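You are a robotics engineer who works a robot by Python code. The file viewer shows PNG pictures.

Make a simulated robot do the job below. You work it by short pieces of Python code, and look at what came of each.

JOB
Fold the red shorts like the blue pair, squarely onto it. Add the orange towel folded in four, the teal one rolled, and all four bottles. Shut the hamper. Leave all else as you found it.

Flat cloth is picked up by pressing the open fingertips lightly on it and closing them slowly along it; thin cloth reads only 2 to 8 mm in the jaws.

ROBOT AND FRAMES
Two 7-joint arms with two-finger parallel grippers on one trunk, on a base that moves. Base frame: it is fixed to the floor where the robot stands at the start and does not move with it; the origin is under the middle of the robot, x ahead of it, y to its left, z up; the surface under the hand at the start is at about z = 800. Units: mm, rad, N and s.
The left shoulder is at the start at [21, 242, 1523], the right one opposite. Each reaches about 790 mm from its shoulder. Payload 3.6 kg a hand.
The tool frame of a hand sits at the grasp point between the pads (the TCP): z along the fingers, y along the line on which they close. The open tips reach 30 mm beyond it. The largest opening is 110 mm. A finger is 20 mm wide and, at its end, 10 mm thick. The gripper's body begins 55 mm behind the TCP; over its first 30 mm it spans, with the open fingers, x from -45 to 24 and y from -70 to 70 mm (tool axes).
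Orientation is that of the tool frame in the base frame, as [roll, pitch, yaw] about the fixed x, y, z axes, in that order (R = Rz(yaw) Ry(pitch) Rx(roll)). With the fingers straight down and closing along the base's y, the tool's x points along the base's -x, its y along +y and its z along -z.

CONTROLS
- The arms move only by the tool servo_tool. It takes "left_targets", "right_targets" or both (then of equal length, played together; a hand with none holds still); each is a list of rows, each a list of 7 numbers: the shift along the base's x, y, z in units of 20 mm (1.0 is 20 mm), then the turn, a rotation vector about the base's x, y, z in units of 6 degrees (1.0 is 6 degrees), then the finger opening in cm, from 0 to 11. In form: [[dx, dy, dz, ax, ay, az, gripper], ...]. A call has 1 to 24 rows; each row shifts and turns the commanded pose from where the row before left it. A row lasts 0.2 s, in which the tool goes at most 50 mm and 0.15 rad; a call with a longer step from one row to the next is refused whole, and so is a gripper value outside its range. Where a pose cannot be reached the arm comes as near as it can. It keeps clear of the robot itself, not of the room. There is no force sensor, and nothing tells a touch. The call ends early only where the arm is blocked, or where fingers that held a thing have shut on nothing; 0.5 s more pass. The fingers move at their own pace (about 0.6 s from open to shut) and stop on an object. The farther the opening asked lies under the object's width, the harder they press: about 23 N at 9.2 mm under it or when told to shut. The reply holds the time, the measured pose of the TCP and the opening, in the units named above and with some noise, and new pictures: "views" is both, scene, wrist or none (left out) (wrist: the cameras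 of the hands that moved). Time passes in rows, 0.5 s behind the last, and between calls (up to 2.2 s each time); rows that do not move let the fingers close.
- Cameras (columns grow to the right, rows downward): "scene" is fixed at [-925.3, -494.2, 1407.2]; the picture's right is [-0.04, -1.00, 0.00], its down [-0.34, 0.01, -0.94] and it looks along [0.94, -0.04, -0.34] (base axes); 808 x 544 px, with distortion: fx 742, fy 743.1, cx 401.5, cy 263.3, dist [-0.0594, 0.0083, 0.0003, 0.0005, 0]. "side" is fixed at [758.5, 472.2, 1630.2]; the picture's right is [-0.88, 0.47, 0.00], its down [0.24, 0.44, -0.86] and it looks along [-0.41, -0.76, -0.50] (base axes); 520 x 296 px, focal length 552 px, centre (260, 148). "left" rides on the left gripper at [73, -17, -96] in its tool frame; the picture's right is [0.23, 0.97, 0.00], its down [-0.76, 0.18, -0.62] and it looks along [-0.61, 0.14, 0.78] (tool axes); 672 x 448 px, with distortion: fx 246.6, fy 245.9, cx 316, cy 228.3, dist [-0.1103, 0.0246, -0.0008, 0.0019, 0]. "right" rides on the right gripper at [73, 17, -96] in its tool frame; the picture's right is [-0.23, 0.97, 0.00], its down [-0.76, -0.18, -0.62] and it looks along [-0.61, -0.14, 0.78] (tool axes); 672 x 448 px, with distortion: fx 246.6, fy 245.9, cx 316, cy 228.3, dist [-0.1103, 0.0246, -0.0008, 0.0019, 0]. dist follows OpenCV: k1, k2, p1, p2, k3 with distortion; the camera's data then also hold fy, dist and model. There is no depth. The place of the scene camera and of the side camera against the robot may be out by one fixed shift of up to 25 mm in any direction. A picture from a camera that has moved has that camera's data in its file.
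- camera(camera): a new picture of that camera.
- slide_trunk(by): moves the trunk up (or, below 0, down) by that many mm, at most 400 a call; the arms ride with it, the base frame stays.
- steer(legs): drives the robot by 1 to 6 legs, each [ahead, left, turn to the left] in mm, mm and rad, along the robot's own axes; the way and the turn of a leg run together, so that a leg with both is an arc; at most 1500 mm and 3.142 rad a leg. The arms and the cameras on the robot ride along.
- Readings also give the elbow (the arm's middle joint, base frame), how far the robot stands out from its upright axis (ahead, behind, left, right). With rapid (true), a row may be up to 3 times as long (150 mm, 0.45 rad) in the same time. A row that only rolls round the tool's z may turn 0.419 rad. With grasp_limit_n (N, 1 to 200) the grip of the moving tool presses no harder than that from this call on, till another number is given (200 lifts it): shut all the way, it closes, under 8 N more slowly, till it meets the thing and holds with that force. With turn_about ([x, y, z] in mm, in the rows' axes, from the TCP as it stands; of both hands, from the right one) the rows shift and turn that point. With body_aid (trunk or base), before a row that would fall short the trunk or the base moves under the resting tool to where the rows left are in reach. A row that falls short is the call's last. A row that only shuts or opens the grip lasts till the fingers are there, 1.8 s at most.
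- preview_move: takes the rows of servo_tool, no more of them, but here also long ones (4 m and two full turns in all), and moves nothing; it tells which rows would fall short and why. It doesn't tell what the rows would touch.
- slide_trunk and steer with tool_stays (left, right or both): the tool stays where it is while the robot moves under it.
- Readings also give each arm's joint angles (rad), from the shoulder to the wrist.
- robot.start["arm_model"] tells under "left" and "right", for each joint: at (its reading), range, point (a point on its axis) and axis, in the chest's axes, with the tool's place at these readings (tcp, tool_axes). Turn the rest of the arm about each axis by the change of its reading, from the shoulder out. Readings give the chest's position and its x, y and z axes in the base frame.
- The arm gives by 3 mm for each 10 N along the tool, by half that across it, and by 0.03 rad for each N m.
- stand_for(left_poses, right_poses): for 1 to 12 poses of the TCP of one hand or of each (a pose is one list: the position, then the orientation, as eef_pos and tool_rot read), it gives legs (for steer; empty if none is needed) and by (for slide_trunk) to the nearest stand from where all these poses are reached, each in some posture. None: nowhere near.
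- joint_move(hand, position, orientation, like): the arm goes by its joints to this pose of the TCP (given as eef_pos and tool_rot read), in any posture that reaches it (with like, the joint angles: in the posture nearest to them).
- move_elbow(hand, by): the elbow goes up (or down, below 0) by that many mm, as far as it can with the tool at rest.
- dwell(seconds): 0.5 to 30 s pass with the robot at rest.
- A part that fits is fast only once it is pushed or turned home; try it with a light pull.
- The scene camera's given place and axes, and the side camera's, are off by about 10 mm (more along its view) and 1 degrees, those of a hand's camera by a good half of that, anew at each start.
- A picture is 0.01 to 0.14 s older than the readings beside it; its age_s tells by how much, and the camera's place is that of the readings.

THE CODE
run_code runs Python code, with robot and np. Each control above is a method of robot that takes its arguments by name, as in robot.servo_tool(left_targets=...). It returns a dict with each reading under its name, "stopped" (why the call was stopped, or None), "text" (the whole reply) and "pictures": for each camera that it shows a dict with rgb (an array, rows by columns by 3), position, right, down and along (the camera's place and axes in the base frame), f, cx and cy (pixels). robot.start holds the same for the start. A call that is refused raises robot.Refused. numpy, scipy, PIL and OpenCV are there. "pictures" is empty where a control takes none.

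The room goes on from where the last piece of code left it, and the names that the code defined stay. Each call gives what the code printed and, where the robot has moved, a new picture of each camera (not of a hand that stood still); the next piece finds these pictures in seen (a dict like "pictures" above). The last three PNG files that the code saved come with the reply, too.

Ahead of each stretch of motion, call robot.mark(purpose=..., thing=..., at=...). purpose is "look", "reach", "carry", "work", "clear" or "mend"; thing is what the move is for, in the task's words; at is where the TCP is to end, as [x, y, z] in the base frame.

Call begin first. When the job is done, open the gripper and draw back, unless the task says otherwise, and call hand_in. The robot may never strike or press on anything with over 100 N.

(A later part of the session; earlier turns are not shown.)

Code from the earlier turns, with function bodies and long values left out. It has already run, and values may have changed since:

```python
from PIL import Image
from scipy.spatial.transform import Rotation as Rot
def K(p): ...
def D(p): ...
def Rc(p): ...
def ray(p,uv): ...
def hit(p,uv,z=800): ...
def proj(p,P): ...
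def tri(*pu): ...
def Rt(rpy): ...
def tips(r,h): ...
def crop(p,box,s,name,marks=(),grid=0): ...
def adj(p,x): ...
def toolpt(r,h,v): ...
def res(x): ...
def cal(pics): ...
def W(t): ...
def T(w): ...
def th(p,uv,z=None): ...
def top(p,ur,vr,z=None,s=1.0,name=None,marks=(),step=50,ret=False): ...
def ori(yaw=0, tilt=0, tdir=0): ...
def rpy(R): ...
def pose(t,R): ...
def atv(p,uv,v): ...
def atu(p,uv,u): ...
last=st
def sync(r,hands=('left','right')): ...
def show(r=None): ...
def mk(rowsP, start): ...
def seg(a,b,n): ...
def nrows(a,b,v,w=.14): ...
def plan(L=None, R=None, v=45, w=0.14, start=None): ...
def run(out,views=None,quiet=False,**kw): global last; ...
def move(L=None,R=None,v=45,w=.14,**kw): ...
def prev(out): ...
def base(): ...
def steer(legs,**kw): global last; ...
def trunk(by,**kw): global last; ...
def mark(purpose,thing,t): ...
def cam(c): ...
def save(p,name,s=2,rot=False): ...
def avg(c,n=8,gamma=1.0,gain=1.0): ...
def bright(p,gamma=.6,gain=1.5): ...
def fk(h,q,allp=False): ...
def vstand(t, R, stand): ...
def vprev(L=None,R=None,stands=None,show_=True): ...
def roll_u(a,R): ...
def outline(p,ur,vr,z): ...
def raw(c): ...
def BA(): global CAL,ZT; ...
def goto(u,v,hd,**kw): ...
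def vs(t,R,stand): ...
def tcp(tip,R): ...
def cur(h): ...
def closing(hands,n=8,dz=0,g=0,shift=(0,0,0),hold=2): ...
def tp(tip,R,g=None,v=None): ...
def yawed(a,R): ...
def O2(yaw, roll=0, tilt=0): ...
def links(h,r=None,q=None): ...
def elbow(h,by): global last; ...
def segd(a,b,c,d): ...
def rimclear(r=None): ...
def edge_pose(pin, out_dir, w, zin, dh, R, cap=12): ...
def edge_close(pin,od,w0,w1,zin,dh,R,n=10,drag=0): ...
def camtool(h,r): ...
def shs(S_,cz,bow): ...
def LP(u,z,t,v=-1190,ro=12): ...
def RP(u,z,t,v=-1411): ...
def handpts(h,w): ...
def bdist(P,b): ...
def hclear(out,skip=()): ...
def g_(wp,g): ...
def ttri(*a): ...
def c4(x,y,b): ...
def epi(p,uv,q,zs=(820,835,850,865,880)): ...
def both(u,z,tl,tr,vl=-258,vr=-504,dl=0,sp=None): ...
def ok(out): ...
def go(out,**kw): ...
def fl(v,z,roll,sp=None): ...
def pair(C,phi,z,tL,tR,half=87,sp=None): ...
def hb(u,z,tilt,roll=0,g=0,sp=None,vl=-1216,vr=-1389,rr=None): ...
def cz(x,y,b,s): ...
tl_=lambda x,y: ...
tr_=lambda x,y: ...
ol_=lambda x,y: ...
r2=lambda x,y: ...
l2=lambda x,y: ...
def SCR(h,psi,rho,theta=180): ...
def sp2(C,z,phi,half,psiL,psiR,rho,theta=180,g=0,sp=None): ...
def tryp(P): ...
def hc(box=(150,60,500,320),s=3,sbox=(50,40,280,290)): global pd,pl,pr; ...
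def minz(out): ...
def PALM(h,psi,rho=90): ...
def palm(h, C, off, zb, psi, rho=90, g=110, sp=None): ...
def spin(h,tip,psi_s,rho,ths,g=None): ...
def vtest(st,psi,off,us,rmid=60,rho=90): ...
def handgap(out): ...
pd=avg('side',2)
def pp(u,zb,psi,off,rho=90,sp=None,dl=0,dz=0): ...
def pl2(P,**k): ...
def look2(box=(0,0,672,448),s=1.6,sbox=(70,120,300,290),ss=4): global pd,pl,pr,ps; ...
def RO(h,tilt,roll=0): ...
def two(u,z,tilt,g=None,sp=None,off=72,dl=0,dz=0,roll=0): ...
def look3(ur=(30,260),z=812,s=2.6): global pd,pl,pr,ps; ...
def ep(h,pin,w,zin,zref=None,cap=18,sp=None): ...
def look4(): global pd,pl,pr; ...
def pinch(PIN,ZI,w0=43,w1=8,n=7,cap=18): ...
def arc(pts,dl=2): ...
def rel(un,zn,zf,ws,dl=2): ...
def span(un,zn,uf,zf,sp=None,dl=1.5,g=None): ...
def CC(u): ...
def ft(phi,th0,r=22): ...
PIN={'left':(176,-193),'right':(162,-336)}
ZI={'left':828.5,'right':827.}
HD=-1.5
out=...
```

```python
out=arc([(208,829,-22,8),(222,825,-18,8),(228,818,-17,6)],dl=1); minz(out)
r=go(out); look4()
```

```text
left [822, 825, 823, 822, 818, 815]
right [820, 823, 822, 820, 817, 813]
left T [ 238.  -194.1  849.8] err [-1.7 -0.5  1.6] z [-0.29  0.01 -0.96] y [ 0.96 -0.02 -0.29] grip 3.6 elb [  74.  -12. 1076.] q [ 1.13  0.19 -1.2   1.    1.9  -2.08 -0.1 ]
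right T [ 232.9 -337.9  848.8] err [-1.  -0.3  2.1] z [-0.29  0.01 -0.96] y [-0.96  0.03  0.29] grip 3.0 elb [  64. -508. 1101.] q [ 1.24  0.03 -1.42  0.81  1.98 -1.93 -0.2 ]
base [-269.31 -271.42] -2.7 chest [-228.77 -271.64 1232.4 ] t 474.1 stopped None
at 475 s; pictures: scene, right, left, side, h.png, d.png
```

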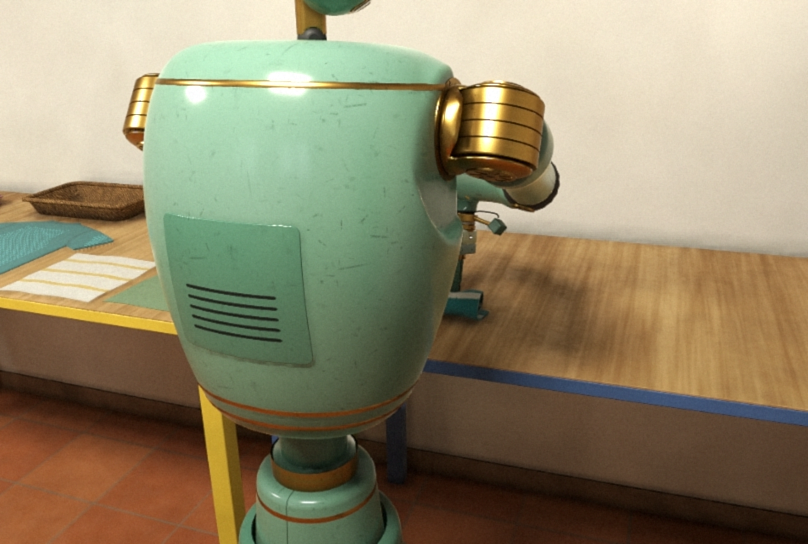

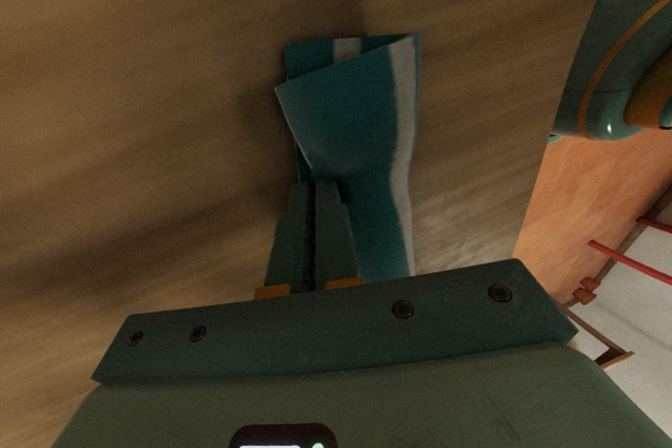

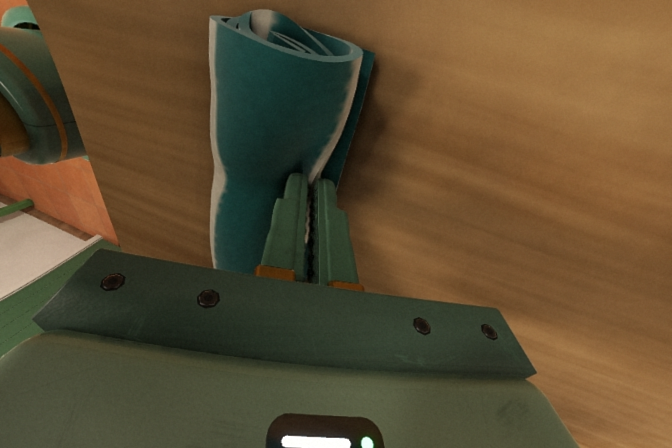

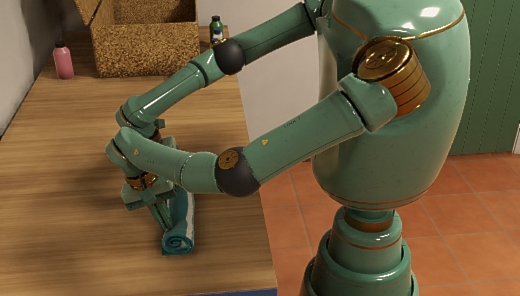

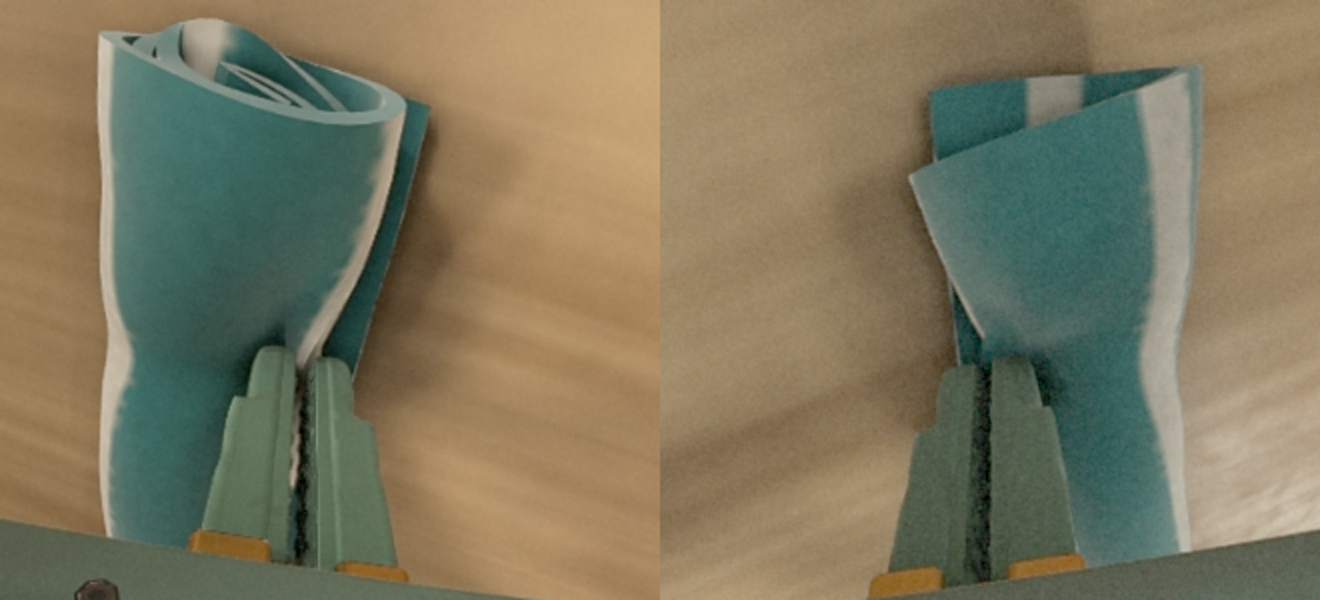

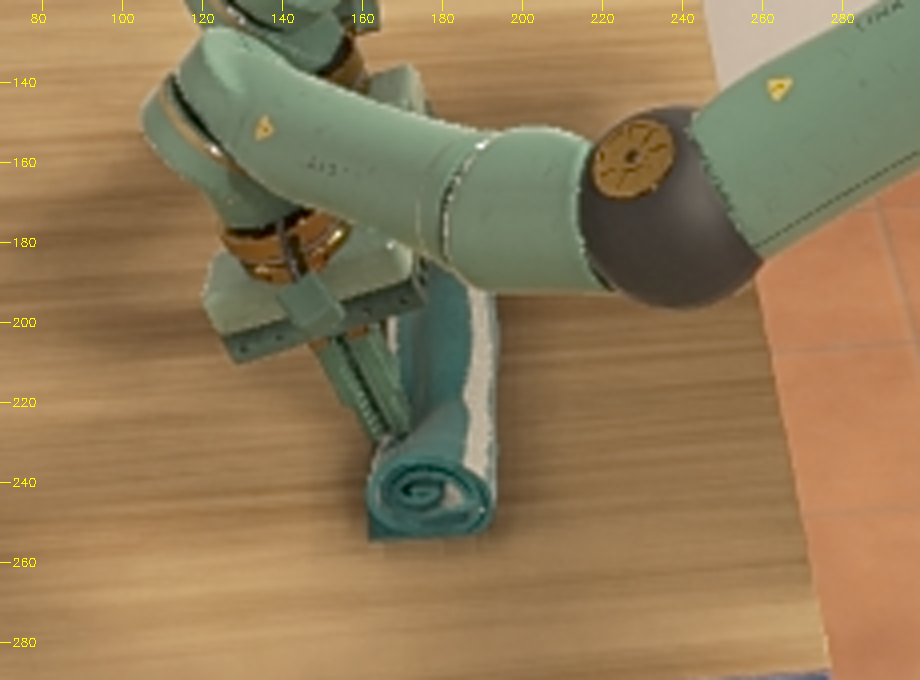

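```python
P=[two(231,819,-16,12,dl=1),two(235,824,-13,16,dl=1),two(234,845,-8,30,12,dl=1),two(224,866,-3,55,14,dl=1),two(206,876,0,84,20,dl=1)]
out=pl2(P,v=20,w=.14); minz(out)
mark('clear','teal towel',(206,-265,906))
r=go(out); look3(ur=(110,300),z=825,s=2.6)
```

```text
left [816, 821, 832, 843, 853, 865, 871, 877]
right [814, 819, 830, 841, 852, 864, 869, 875]
left T [ 207.9 -192.7  907.9] err [-1.   0.1  0.4] z [-0. -0. -1.] y [ 1.   -0.02 -0.  ] grip 83.6 elb [  63.   58. 1081.] q [ 1.12  0.42 -1.22  1.62  1.77 -2.07  0.24]
right T [ 202.4 -337.8  907.5] err [-0.8 -1.1  1.5] z [ 0. -0. -1.] y [-1.    0.03 -0.  ] grip 84.2 elb [  63. -590. 1121.] q [ 1.31  0.29 -1.48  1.51  1.8  -1.85  0.21]
base [-269.27 -271.52] -2.7 chest [-228.51 -271.75 1232.3 ] t 477.5 stopped None
at 478 s; pictures: scene, right, left, side, h.png, d.png
```

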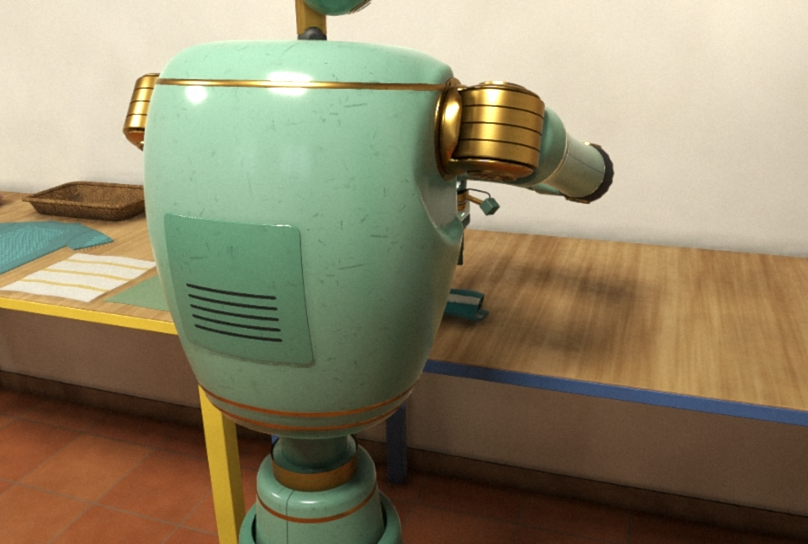

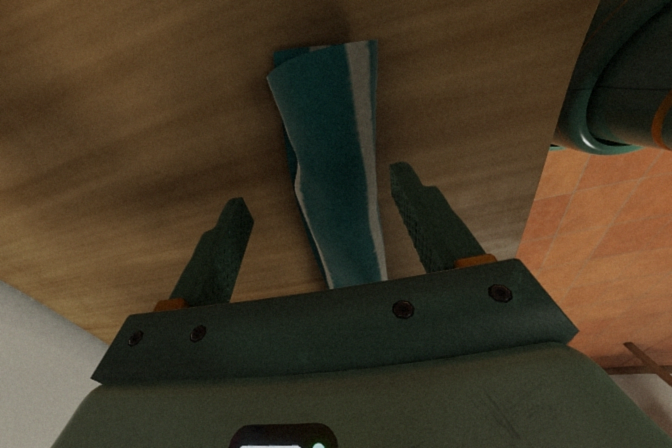

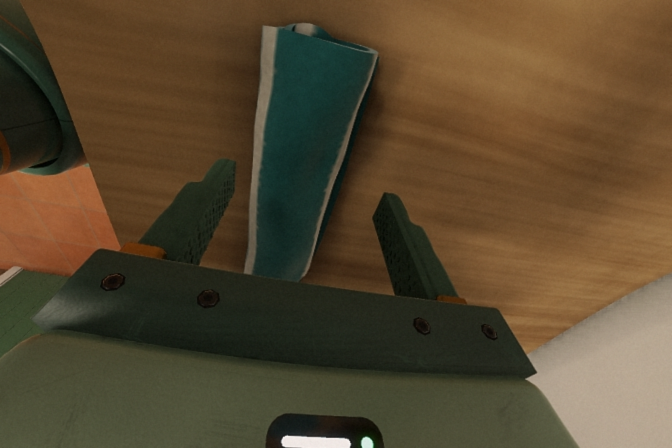

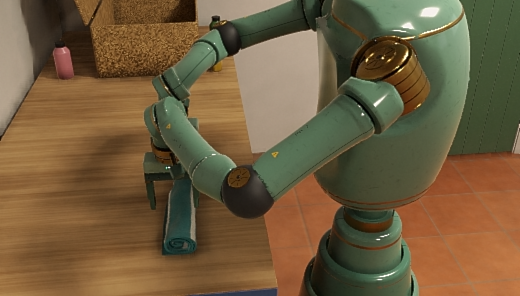

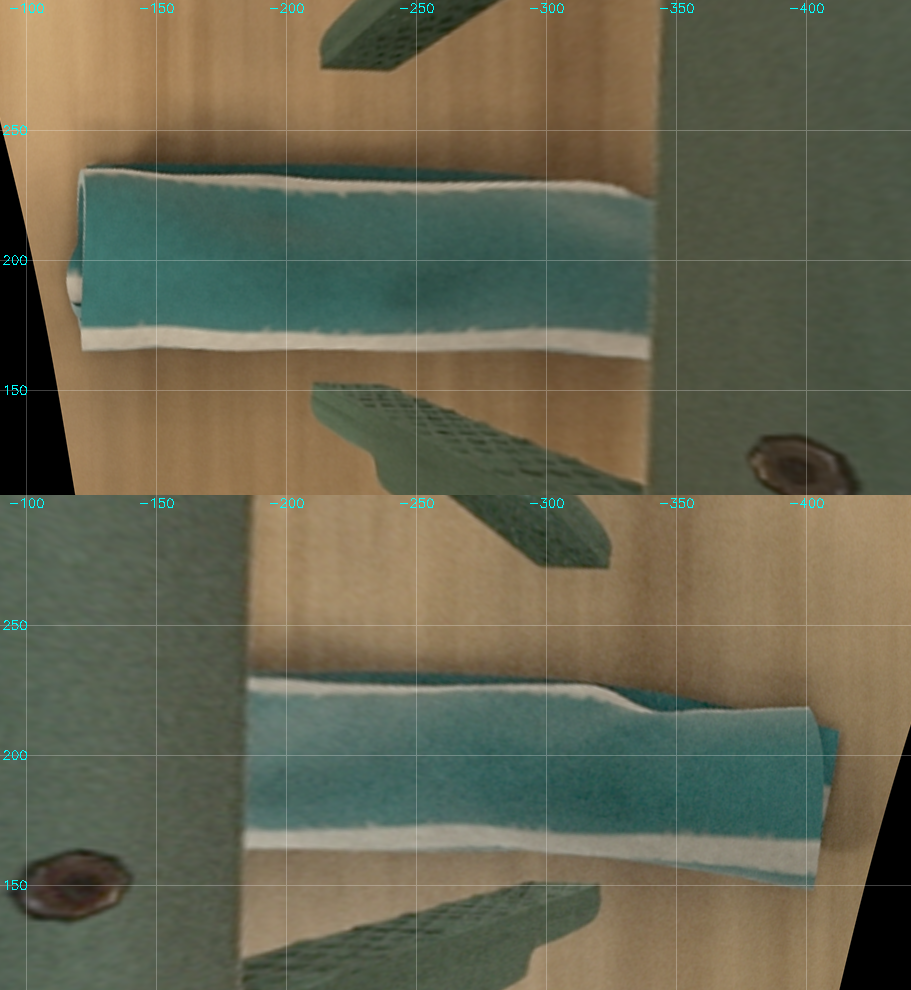

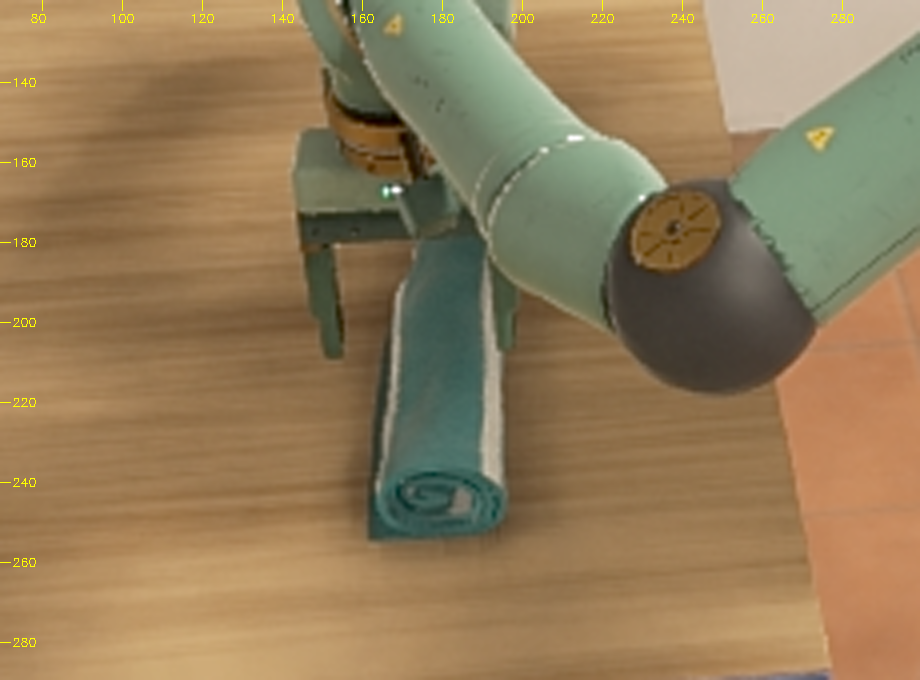

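```python
show()
ps=avg('scene',4); save(bright(ps,.8,1.1),'s.png') if False else Image.fromarray(bright(ps,.8,1.1)['rgb']).save('s.png')
look4()
```

```text
left T [ 207.9 -192.7  907.9] err [-1.   0.1  0.4] z [-0. -0. -1.] y [ 1.   -0.02 -0.  ] grip 83.6 elb [  63.   58. 1081.] q [ 1.12  0.42 -1.22  1.62  1.77 -2.07  0.24]
right T [ 202.4 -337.8  907.5] err [-0.8 -1.1  1.5] z [ 0. -0. -1.] y [-1.    0.03 -0.  ] grip 84.2 elb [  63. -590. 1121.] q [ 1.31  0.29 -1.48  1.51  1.8  -1.85  0.21]
base [-269.27 -271.52] -2.7 chest [-228.51 -271.75 1232.3 ] t 477.5 stopped None
at 478 s; pictures: s.png, h.png, d.png
```

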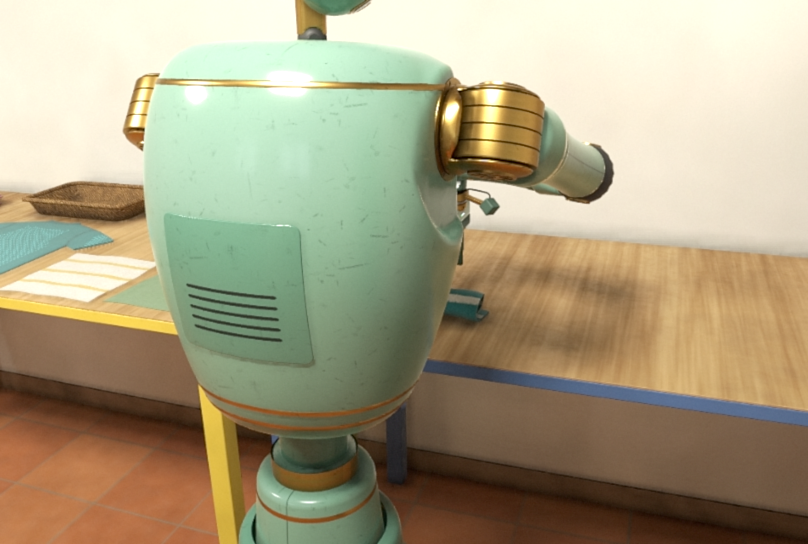

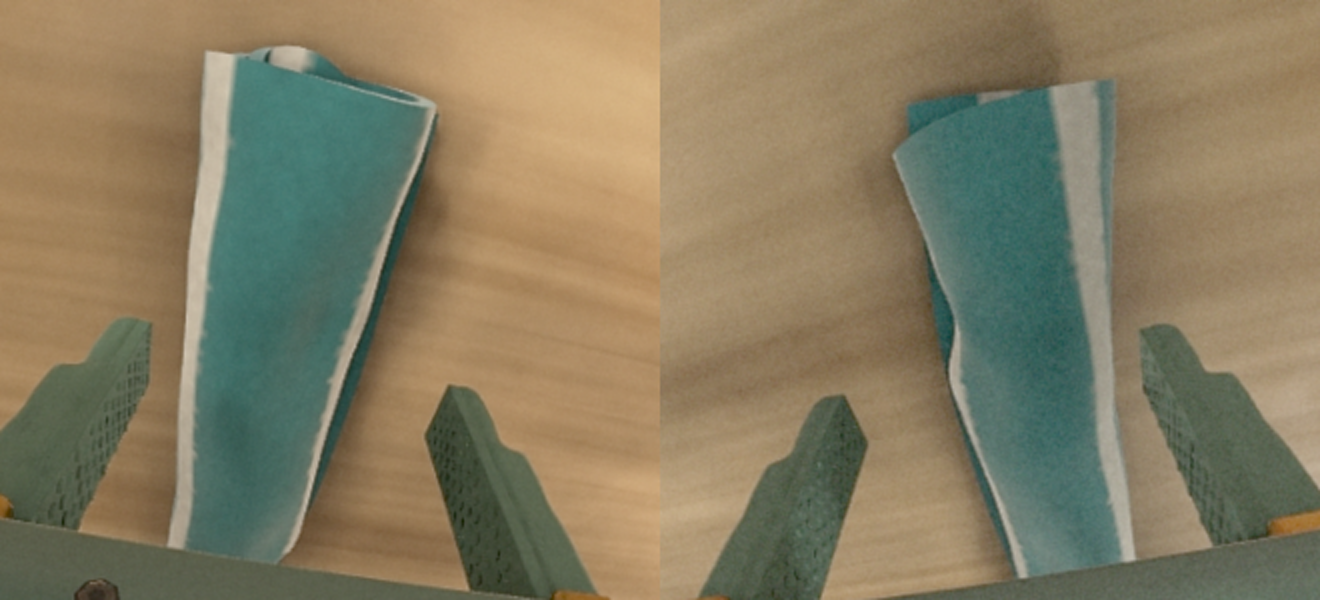

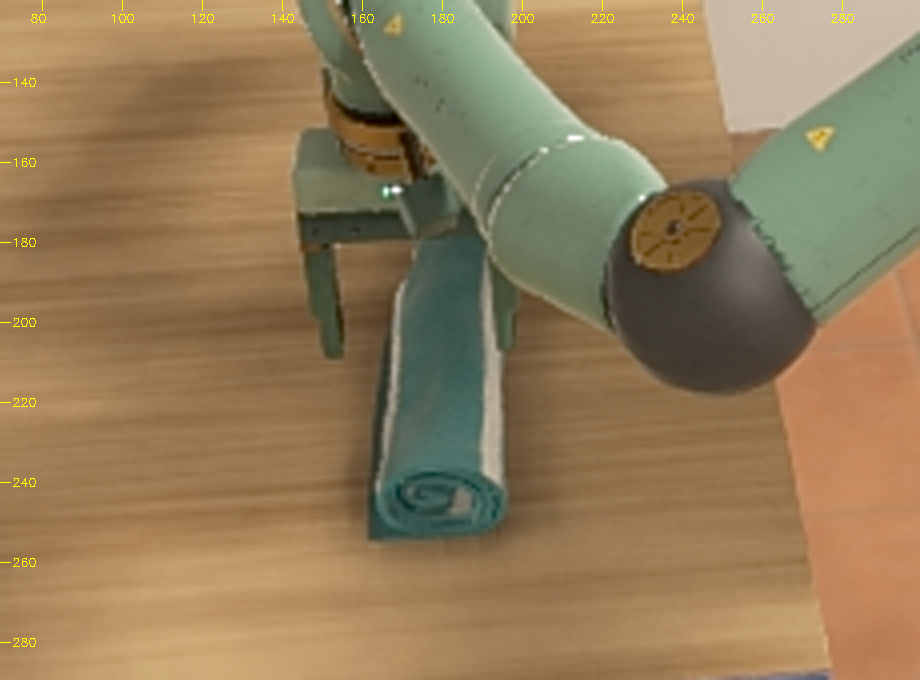

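```python
mark('reach','teal towel',(195,-264,833))
P=[two(196,835,0,84,30,dl=1.7),two(195,810,0,84,20,dl=1.9),two(195,804,0,80,8,dl=1.9),
   two(195,804,0,64,dl=1.9),two(195,805,0,54,dl=1.9),two(195,807,0,45,dl=1.9),two(195,810,0,36,dl=1.9),two(195,813,0,27,dl=1.9),two(195,815,0,10,dl=1.9),two(195,815,0,0,dl=1.9)]
out=pl2(P); minz(out)
r=go(out,grasp_limit_n=10)
look4()
```

```text
left [856, 836, 823, 811, 805, 805, 806, 808, 811, 814, 816, 816]
right [855, 834, 822, 809, 803, 803, 804, 806, 809, 812, 814, 814]
left T [ 197.5 -193.   846.9] err [-1.3 -0.5  0.4] z [-0. -0. -1.] y [ 1.   -0.03 -0.  ] grip 26.8 elb [  44.   53. 1050.] q [ 1.    0.4  -1.24  1.56  1.58 -1.93  0.12]
right T [ 190.8 -337.8  845.8] err [-0.4 -1.4  0.8] z [ 0. -0. -1.] y [-1.    0.03 -0.  ] grip 25.5 elb [  48. -585. 1085.] q [ 1.19  0.28 -1.5   1.45  1.64 -1.74  0.13]
base [-269.31 -271.42] -2.7 chest [-228.36 -271.59 1232.3 ] t 482.8 stopped None
at 483 s; pictures: scene, right, left, side, h.png, d.png
```

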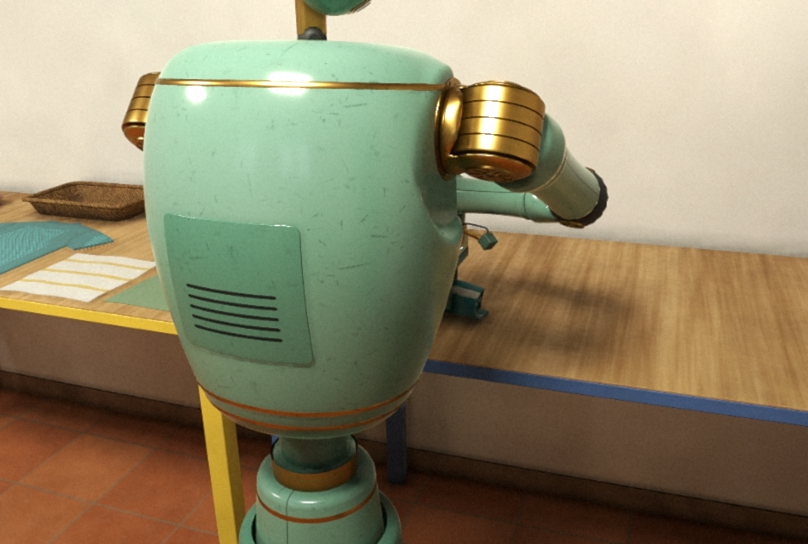

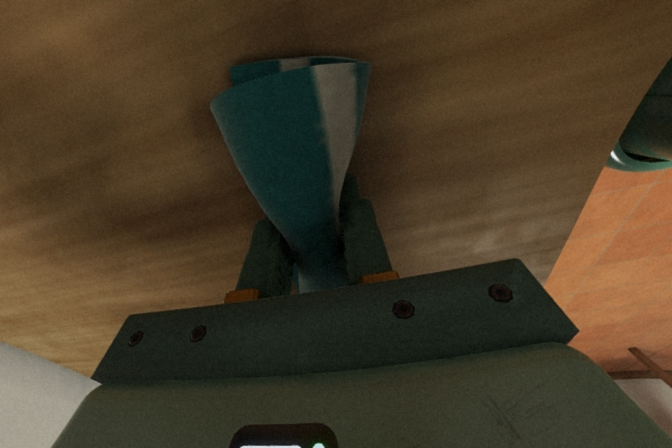

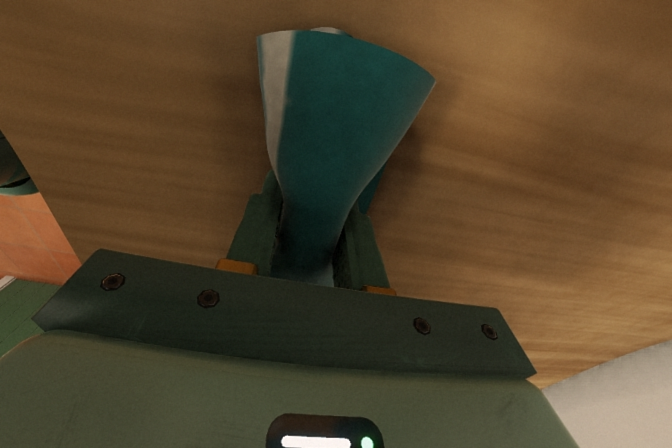

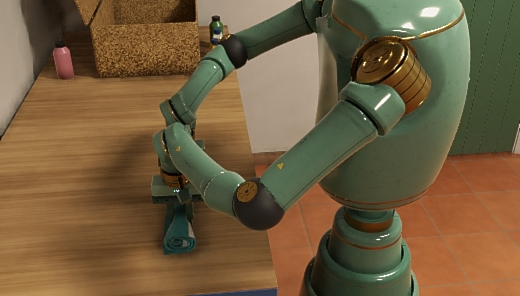

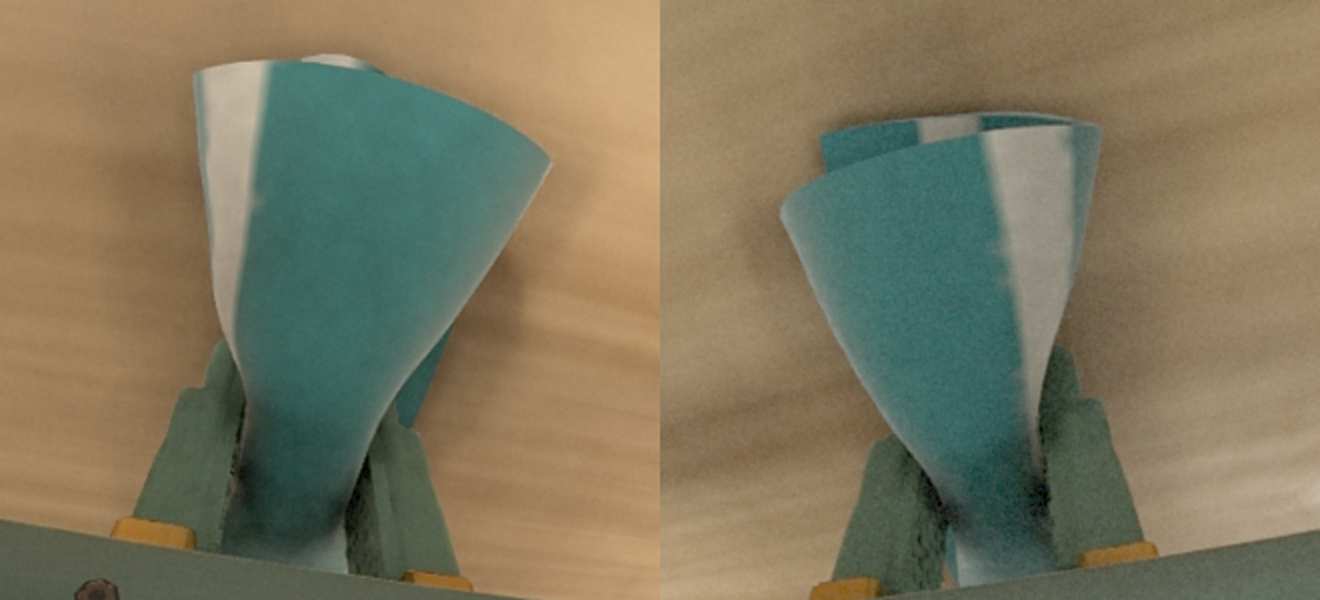

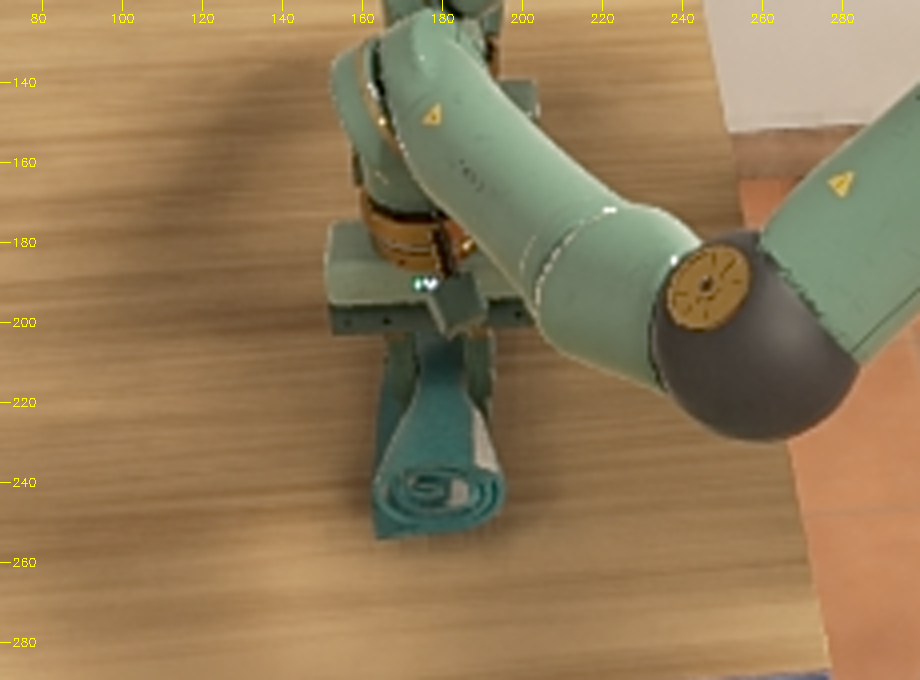

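```python
def pair(u,v,z,tilt=0,g=0,sp=None,hd=0,off=72,dz=1,dl=0):
    a=np.radians(hd); n=np.array([-np.sin(a),np.cos(a),0]); c=np.array([u,v,z],float); Z=Rot.from_euler('z',hd,degrees=True).as_matrix()
    return tp(c+off*n+[dl,0,dz],Z@O2(270,0,tilt),g,sp),tp(c-off*n-[dl,0,0],Z@O2(90,0,tilt),g,sp)
for st in [(-204,-1210,-10,1331),(-215,-1290,-3,1331),(-215,-1290,-3,1400),(-230,-1280,-3,1400)]:
    P=[pair(280,-1335,1085),pair(280,-1335,930),pair(230,-1335,870,-8),pair(200,-1335,865,-20),pair(230,-1335,1030,-10)]
    print(st); r=vprev([a for a,b in P],[b for a,b in P],stands=st)
print({k:last[k] for k in last if 'stands' in k or 'out' in k})
print(last['text'][:1500])
```

```text
(-204, -1210, -10, 1331)
every row is in reach
(-215, -1290, -3, 1331)
every row is in reach
(-215, -1290, -3, 1400)
every row is in reach
(-230, -1280, -3, 1400)
every row is in reach
{"left joints allow a turn about the tool's z of": [2.967, -2.793], "right joints allow a turn about the tool's z of": [2.793, -3.142], 'stands out': [520.0, 310.0, 410.0, 360.0]}
time: 482.8
left_eef_pos: [452.6, -489.8, 846.9]
left_tool_rot: [-3.141, 0.002, 1.171]
left_grip_width: 26.8
left_joint angles: [1.0, 0.398, -1.239, 1.559, 1.578, -1.932, 0.124]
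left_elbow: [399.2, -204.9, 1049.9]
right_eef_pos: [393.8, -622.3, 845.8]
right_tool_rot: [-3.141, 0.0, -1.97]
right_grip_width: 25.5
right_joint angles: [1.185, 0.279, -1.504, 1.454, 1.637, -1.738, 0.133]
right_elbow: [171.1, -801.0, 1085.2]
left joints allow a turn about the tool's z of: [2.967, -2.793]
right joints allow a turn about the tool's z of: [2.793, -3.142]
trunk travel left (down, up): [-346.0, 417.0]
robot x, y, heading: [-10.9, -393.6, -0.419]
stands out: [520.0, 310.0, 410.0, 360.0]
chest position: [27.2, -408.6, 1232.3]
chest axes: [[0.9079, -0.4045, -0.1102], [0.407, 0.9134, 0.0], [0.1007, -0.0448, 0.9939]]
at 483 s; pictures: scene, side
```

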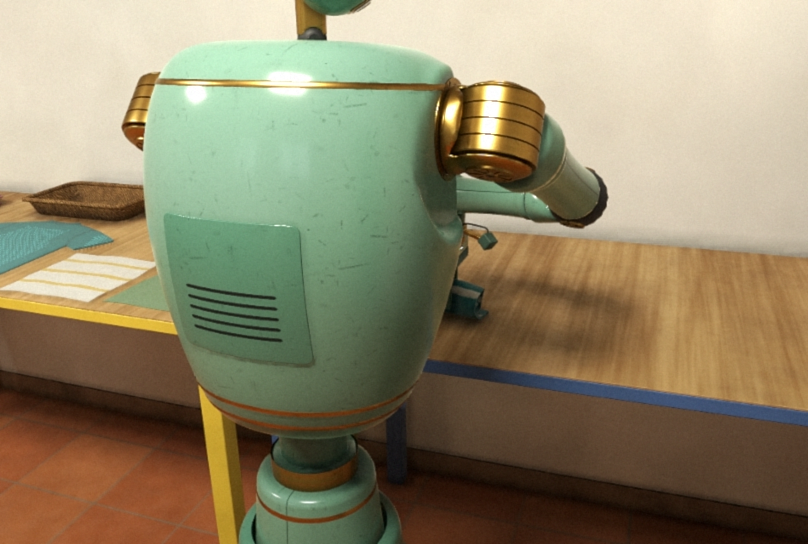

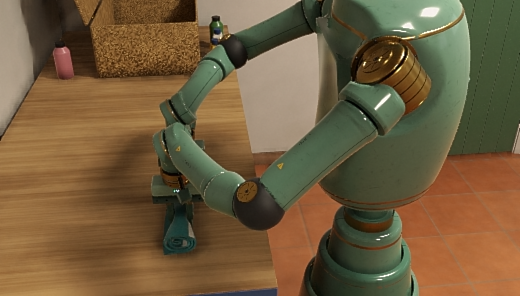

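```python
mark('carry','teal towel',(240,-1335,900))
P=[pair(200,-265,850,0,0,18,hd=-1.5,dl=2),pair(212,-280,945,0,0,30,hd=-2.7,dl=0)]
r=go(pl2(P),grasp_limit_n=10)
look4()
```

```text
left T [ 214.4 -208.5  976.7] err [-1.  -0.5  0.7] z [-0. -0. -1.] y [ 1.   -0.05 -0.  ] grip 26.2 elb [  86.   48. 1125.] q [ 1.28  0.39 -1.24  1.64  1.98 -2.18  0.35]
right T [ 208.9 -352.1  975.4] err [ 0.3 -0.2  0.4] z [ 0. -0. -1.] y [-1.    0.05 -0.  ] grip 25.3 elb [  70. -608. 1165.] q [ 1.45  0.35 -1.47  1.58  1.99 -1.95  0.28]
base [-269.27 -271.52] -2.7 chest [-228.44 -271.4  1233.1 ] t 485.2 stopped None
at 487 s; pictures: scene, right, left, side, h.png, d.png
```

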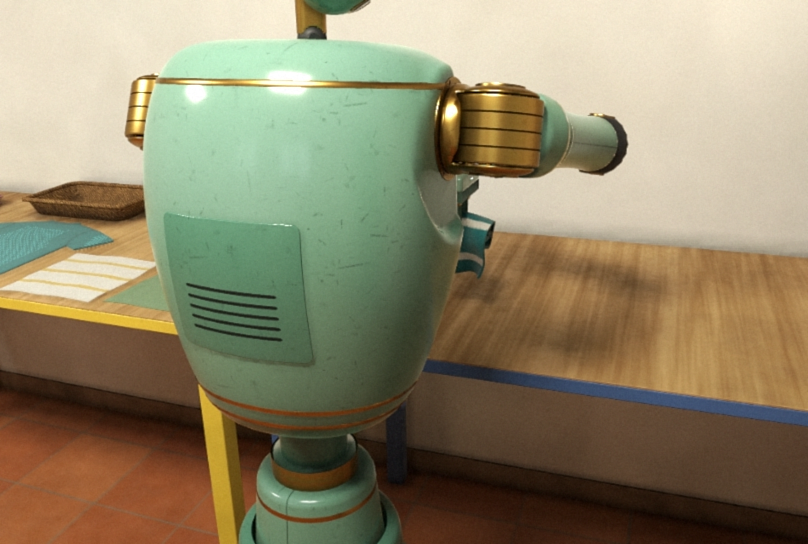

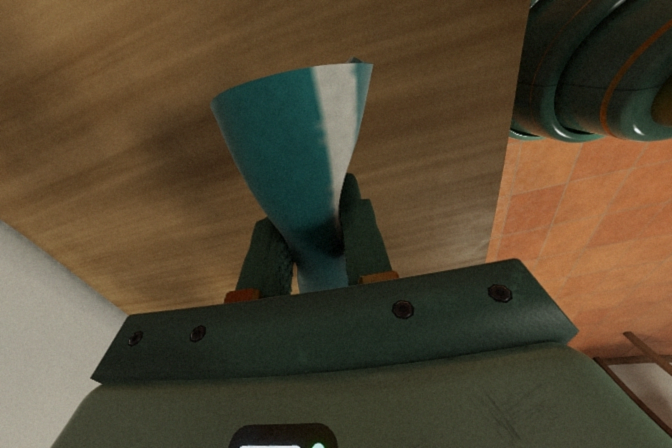

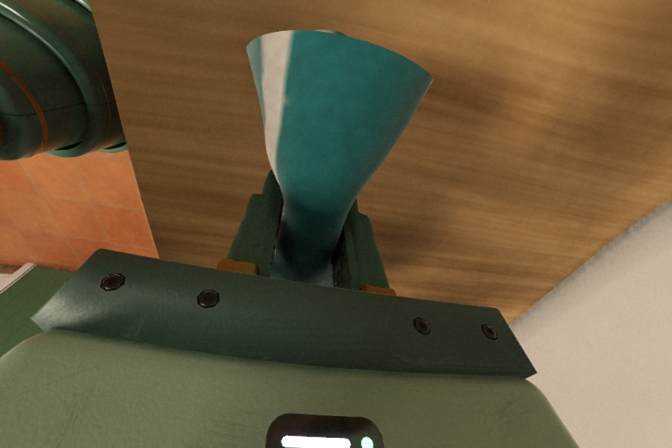

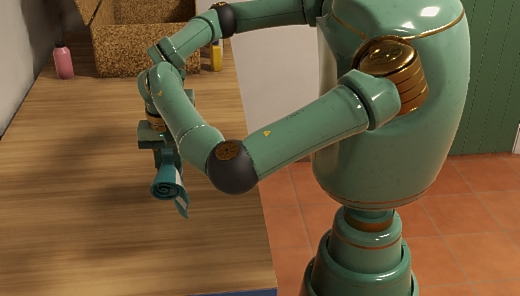

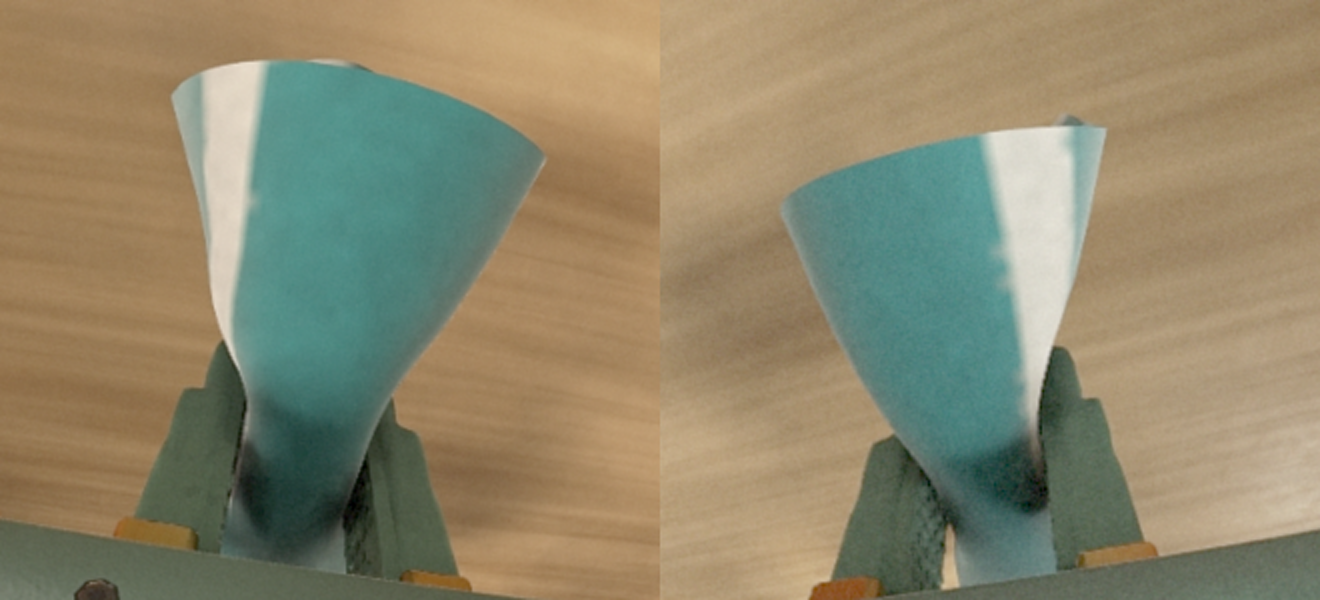

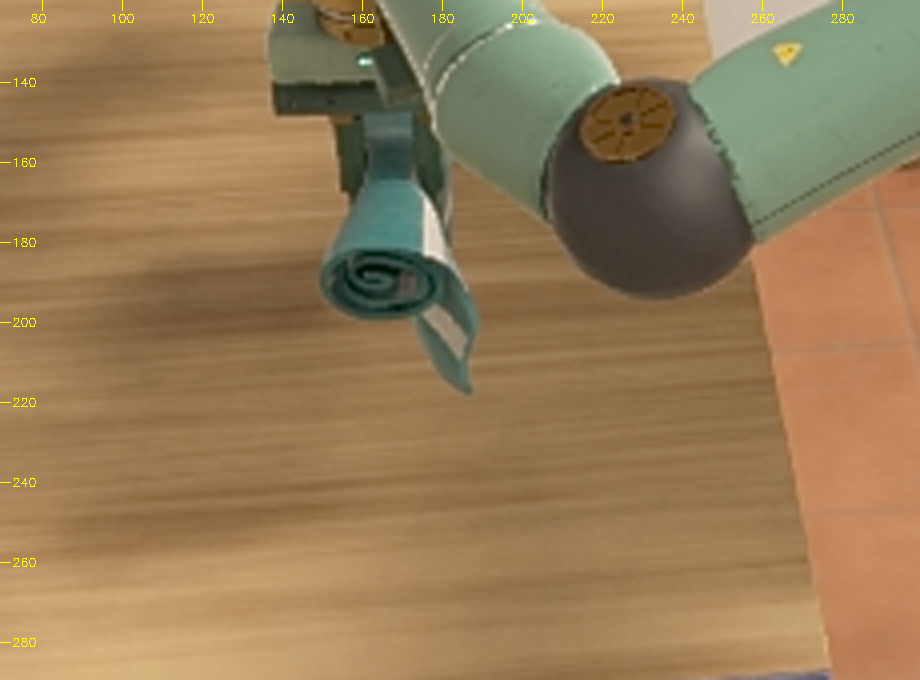

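```python
ps=avg('scene',3)
crop(bright(ps,.8,1.1),(430,170,530,300),7,'s.png',grid=10)
print(atv(pd,[(187,218),(163,199),(163,181),(149,190),(188,200)],-137))
print(atv(ps,[(480,277),(483,222)],-424))
```

```text
[[ 176.92 -137.    882.  ]
 [ 222.82 -137.    935.3 ]
 [ 218.87 -137.    979.93]
 [ 249.   -137.    959.97]
 [ 171.72 -137.    928.73]]
[[  95.83 -424.    916.55]
 [ 111.07 -424.   1011.9 ]]
at 487 s; pictures: s.png
```

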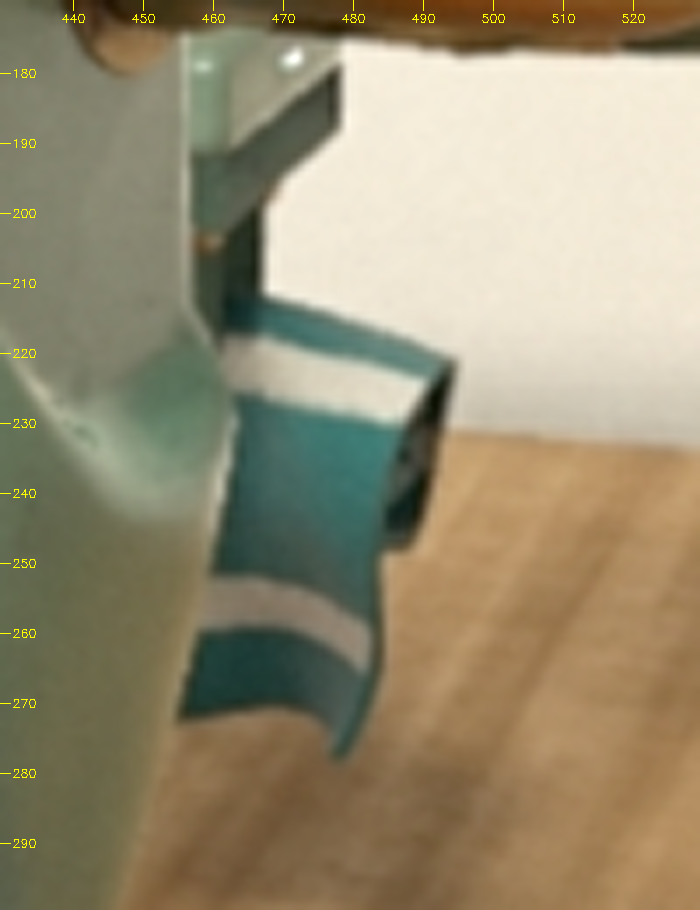

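```python
mark('carry','teal towel',(240,-1335,900))
r=trunk(142); print(r['text'][:200])
assert T(last['left_eef_pos'])[2]>1108 and min(last['left_grip_width'],last['right_grip_width'])>15
r=goto(-212,-1262,-2.7)
pl=avg('left',3); pr=avg('right',3); pd=avg('side',3)
Image.fromarray(np.vstack([bright(pl,.6,1.2)['rgb'],bright(pr,.5,1.3)['rgb']])).save('h.png')
crop(bright(pd,.7,1.1),(30,0,290,120),4,'d.png',grid=20)
```

```text
left T [ 214.7 -208.8 1117.9] err [0. 0. 0.] z [-0. -0. -1.] y [ 1.   -0.05 -0.  ] grip 26.2 elb [  74.   45. 1320.] q [ 1.42  0.38 -1.51  1.51  2.   -1.87  0.15]
right T [ 210.  -352.5 1116.5] err [0. 0. 0.] z [ 0. -0. -1.] y [-1.    0.05 -0.  ] grip 25.3 elb [  50. -594. 1329.] q [ 1.46  0.31 -1.57  1.45  2.01 -1.82  0.14]
base [-269.18 -271.48] -2.7 chest [-255.65 -270.4  1373.6 ] t 488.9 stopped None
time: 488.9
left_eef_pos: [462.9, -510.7, 1117.9]
left_tool_rot: [-3.141, 0.002, 1.154]
left_grip_width: 26.2
left_joint angles: [1.419, 0.382, -1.515, 1.506, 2.0, -1.874, 0.148]
left_elbow: [424.0, -
left T [  270.1 -1198.1  1118.9] err [0. 0. 0.] z [ 0. -0. -1.] y [ 1.   -0.05  0.  ] grip 26.2 elb [ 130. -945. 1321.] q [ 1.42  0.38 -1.51  1.5   2.   -1.88  0.15]
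right T [  264.8 -1342.4  1117.7] err [0. 0. 0.] z [ 0. -0. -1.] y [-1.    0.05 -0.  ] grip 25.3 elb [  107. -1585.  1330.] q [ 1.46  0.31 -1.57  1.45  2.01 -1.82  0.14]
base [ -211.57 -1261.25] -3.0 chest [ -200.7  -1260.24  1374.  ] t 494.9 stopped None
at 495 s; pictures: scene, right, left, side, h.png, d.png
```

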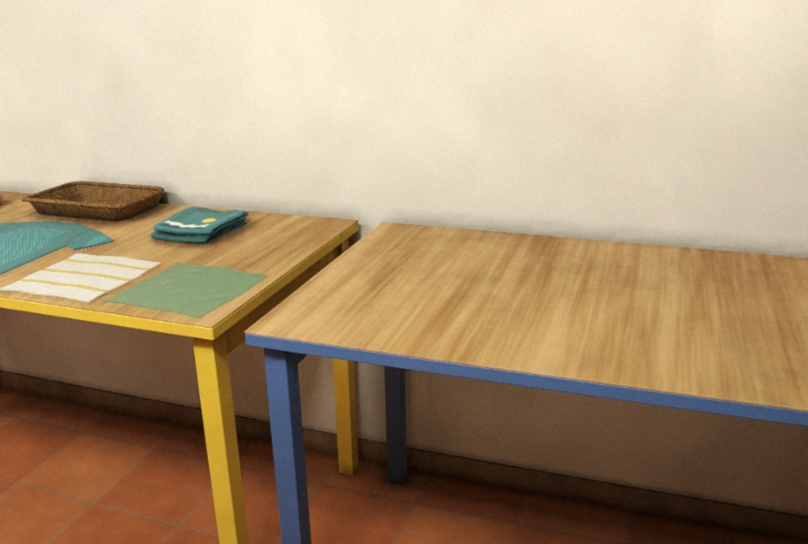

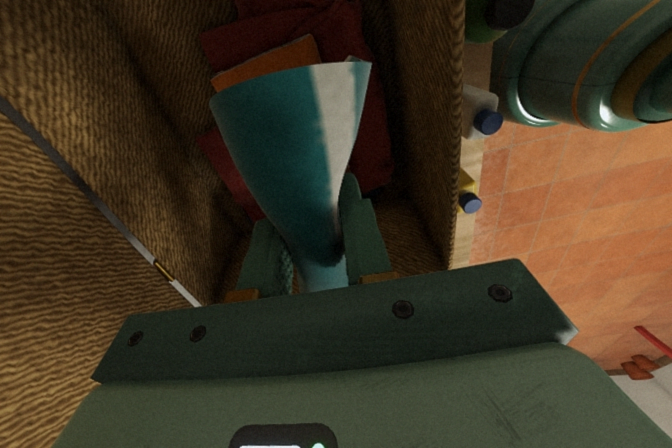

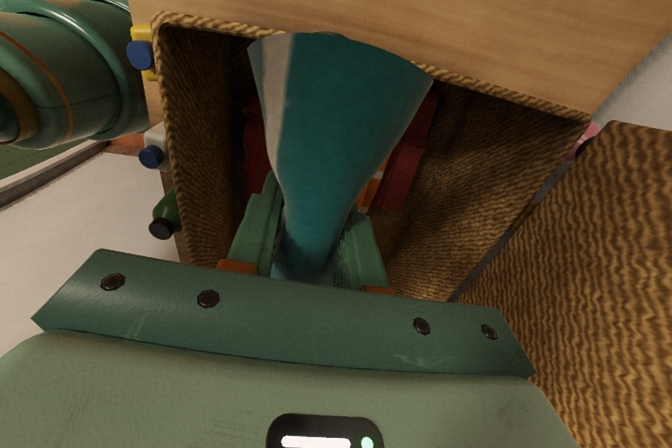

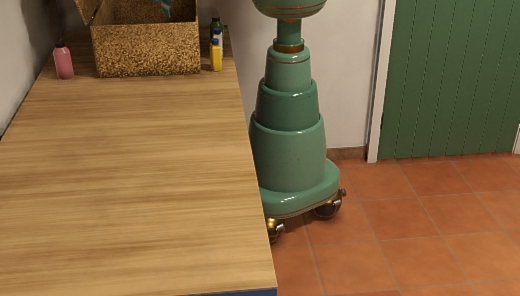

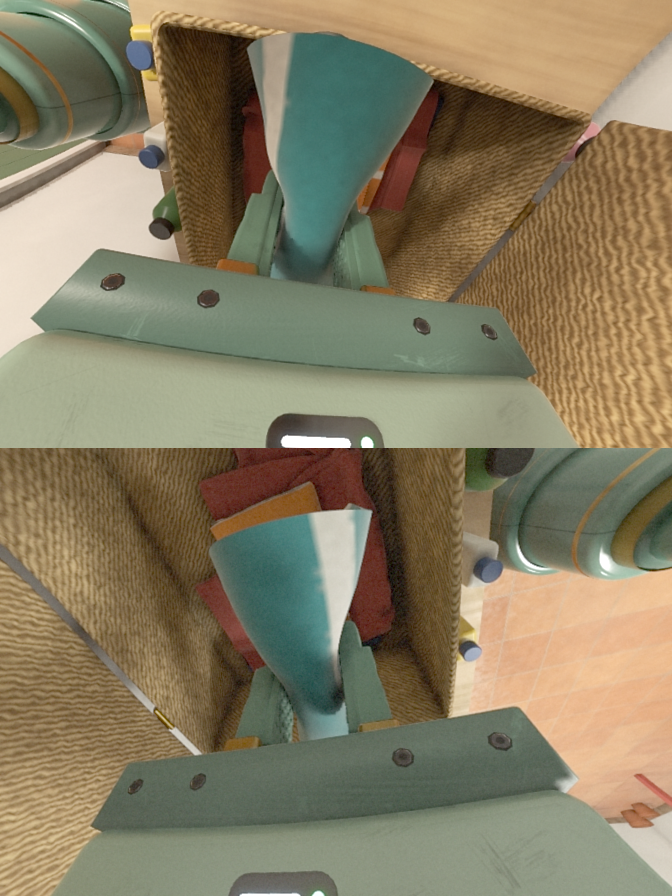

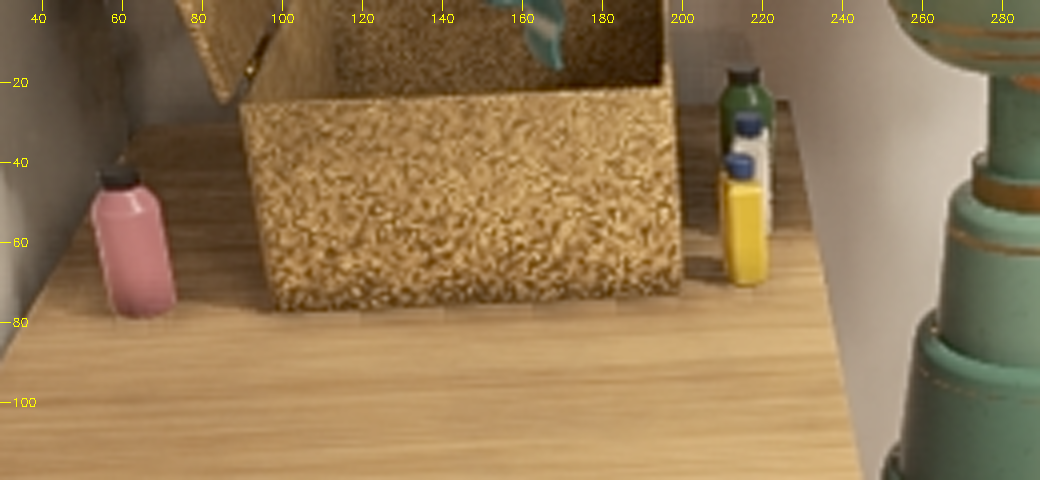

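```python
plA,prA,pdA=pl,pr,pd
a=top(bright(pl,.6,1.2),(20,660),(-1720,-1080),z=993,s=1.0); b=top(bright(pr,.5,1.3),(20,660),(-1720,-1080),z=993,s=1.0)
Image.fromarray(np.hstack([a,b])).save('h.png')
a=top(bright(pl,.5,1.8),(120,520),(-1680,-1100),z=845,s=1.2); b=top(bright(pr,.45,2.0),(120,520),(-1680,-1100),z=845,s=1.2)
Image.fromarray(np.hstack([a,b])).save('d.png')
print('yellow cap',ttri((pl,(140,55)),(pr,(471,204))))
print('white cap',ttri((pl,(150,158)),(pr,(490,122))))
print('green cap',ttri((pl,(161,229)),(pr,(511,8))))
print(th(pl,[(153,13),(589,118)],993))
```

```text
yellow cap (array([   81.1, -1167.1,   915. ]), [1.0, 1.0])
white cap (array([   69.1, -1286. ,   915.5]), [2.1, 2.1])
green cap (array([   70.5, -1394.9,   930.9]), [2.2, 2.2])
[[  143.85 -1129.36   993.  ]
 [  518.29 -1128.95   993.  ]]
at 495 s; pictures: h.png, d.png
```

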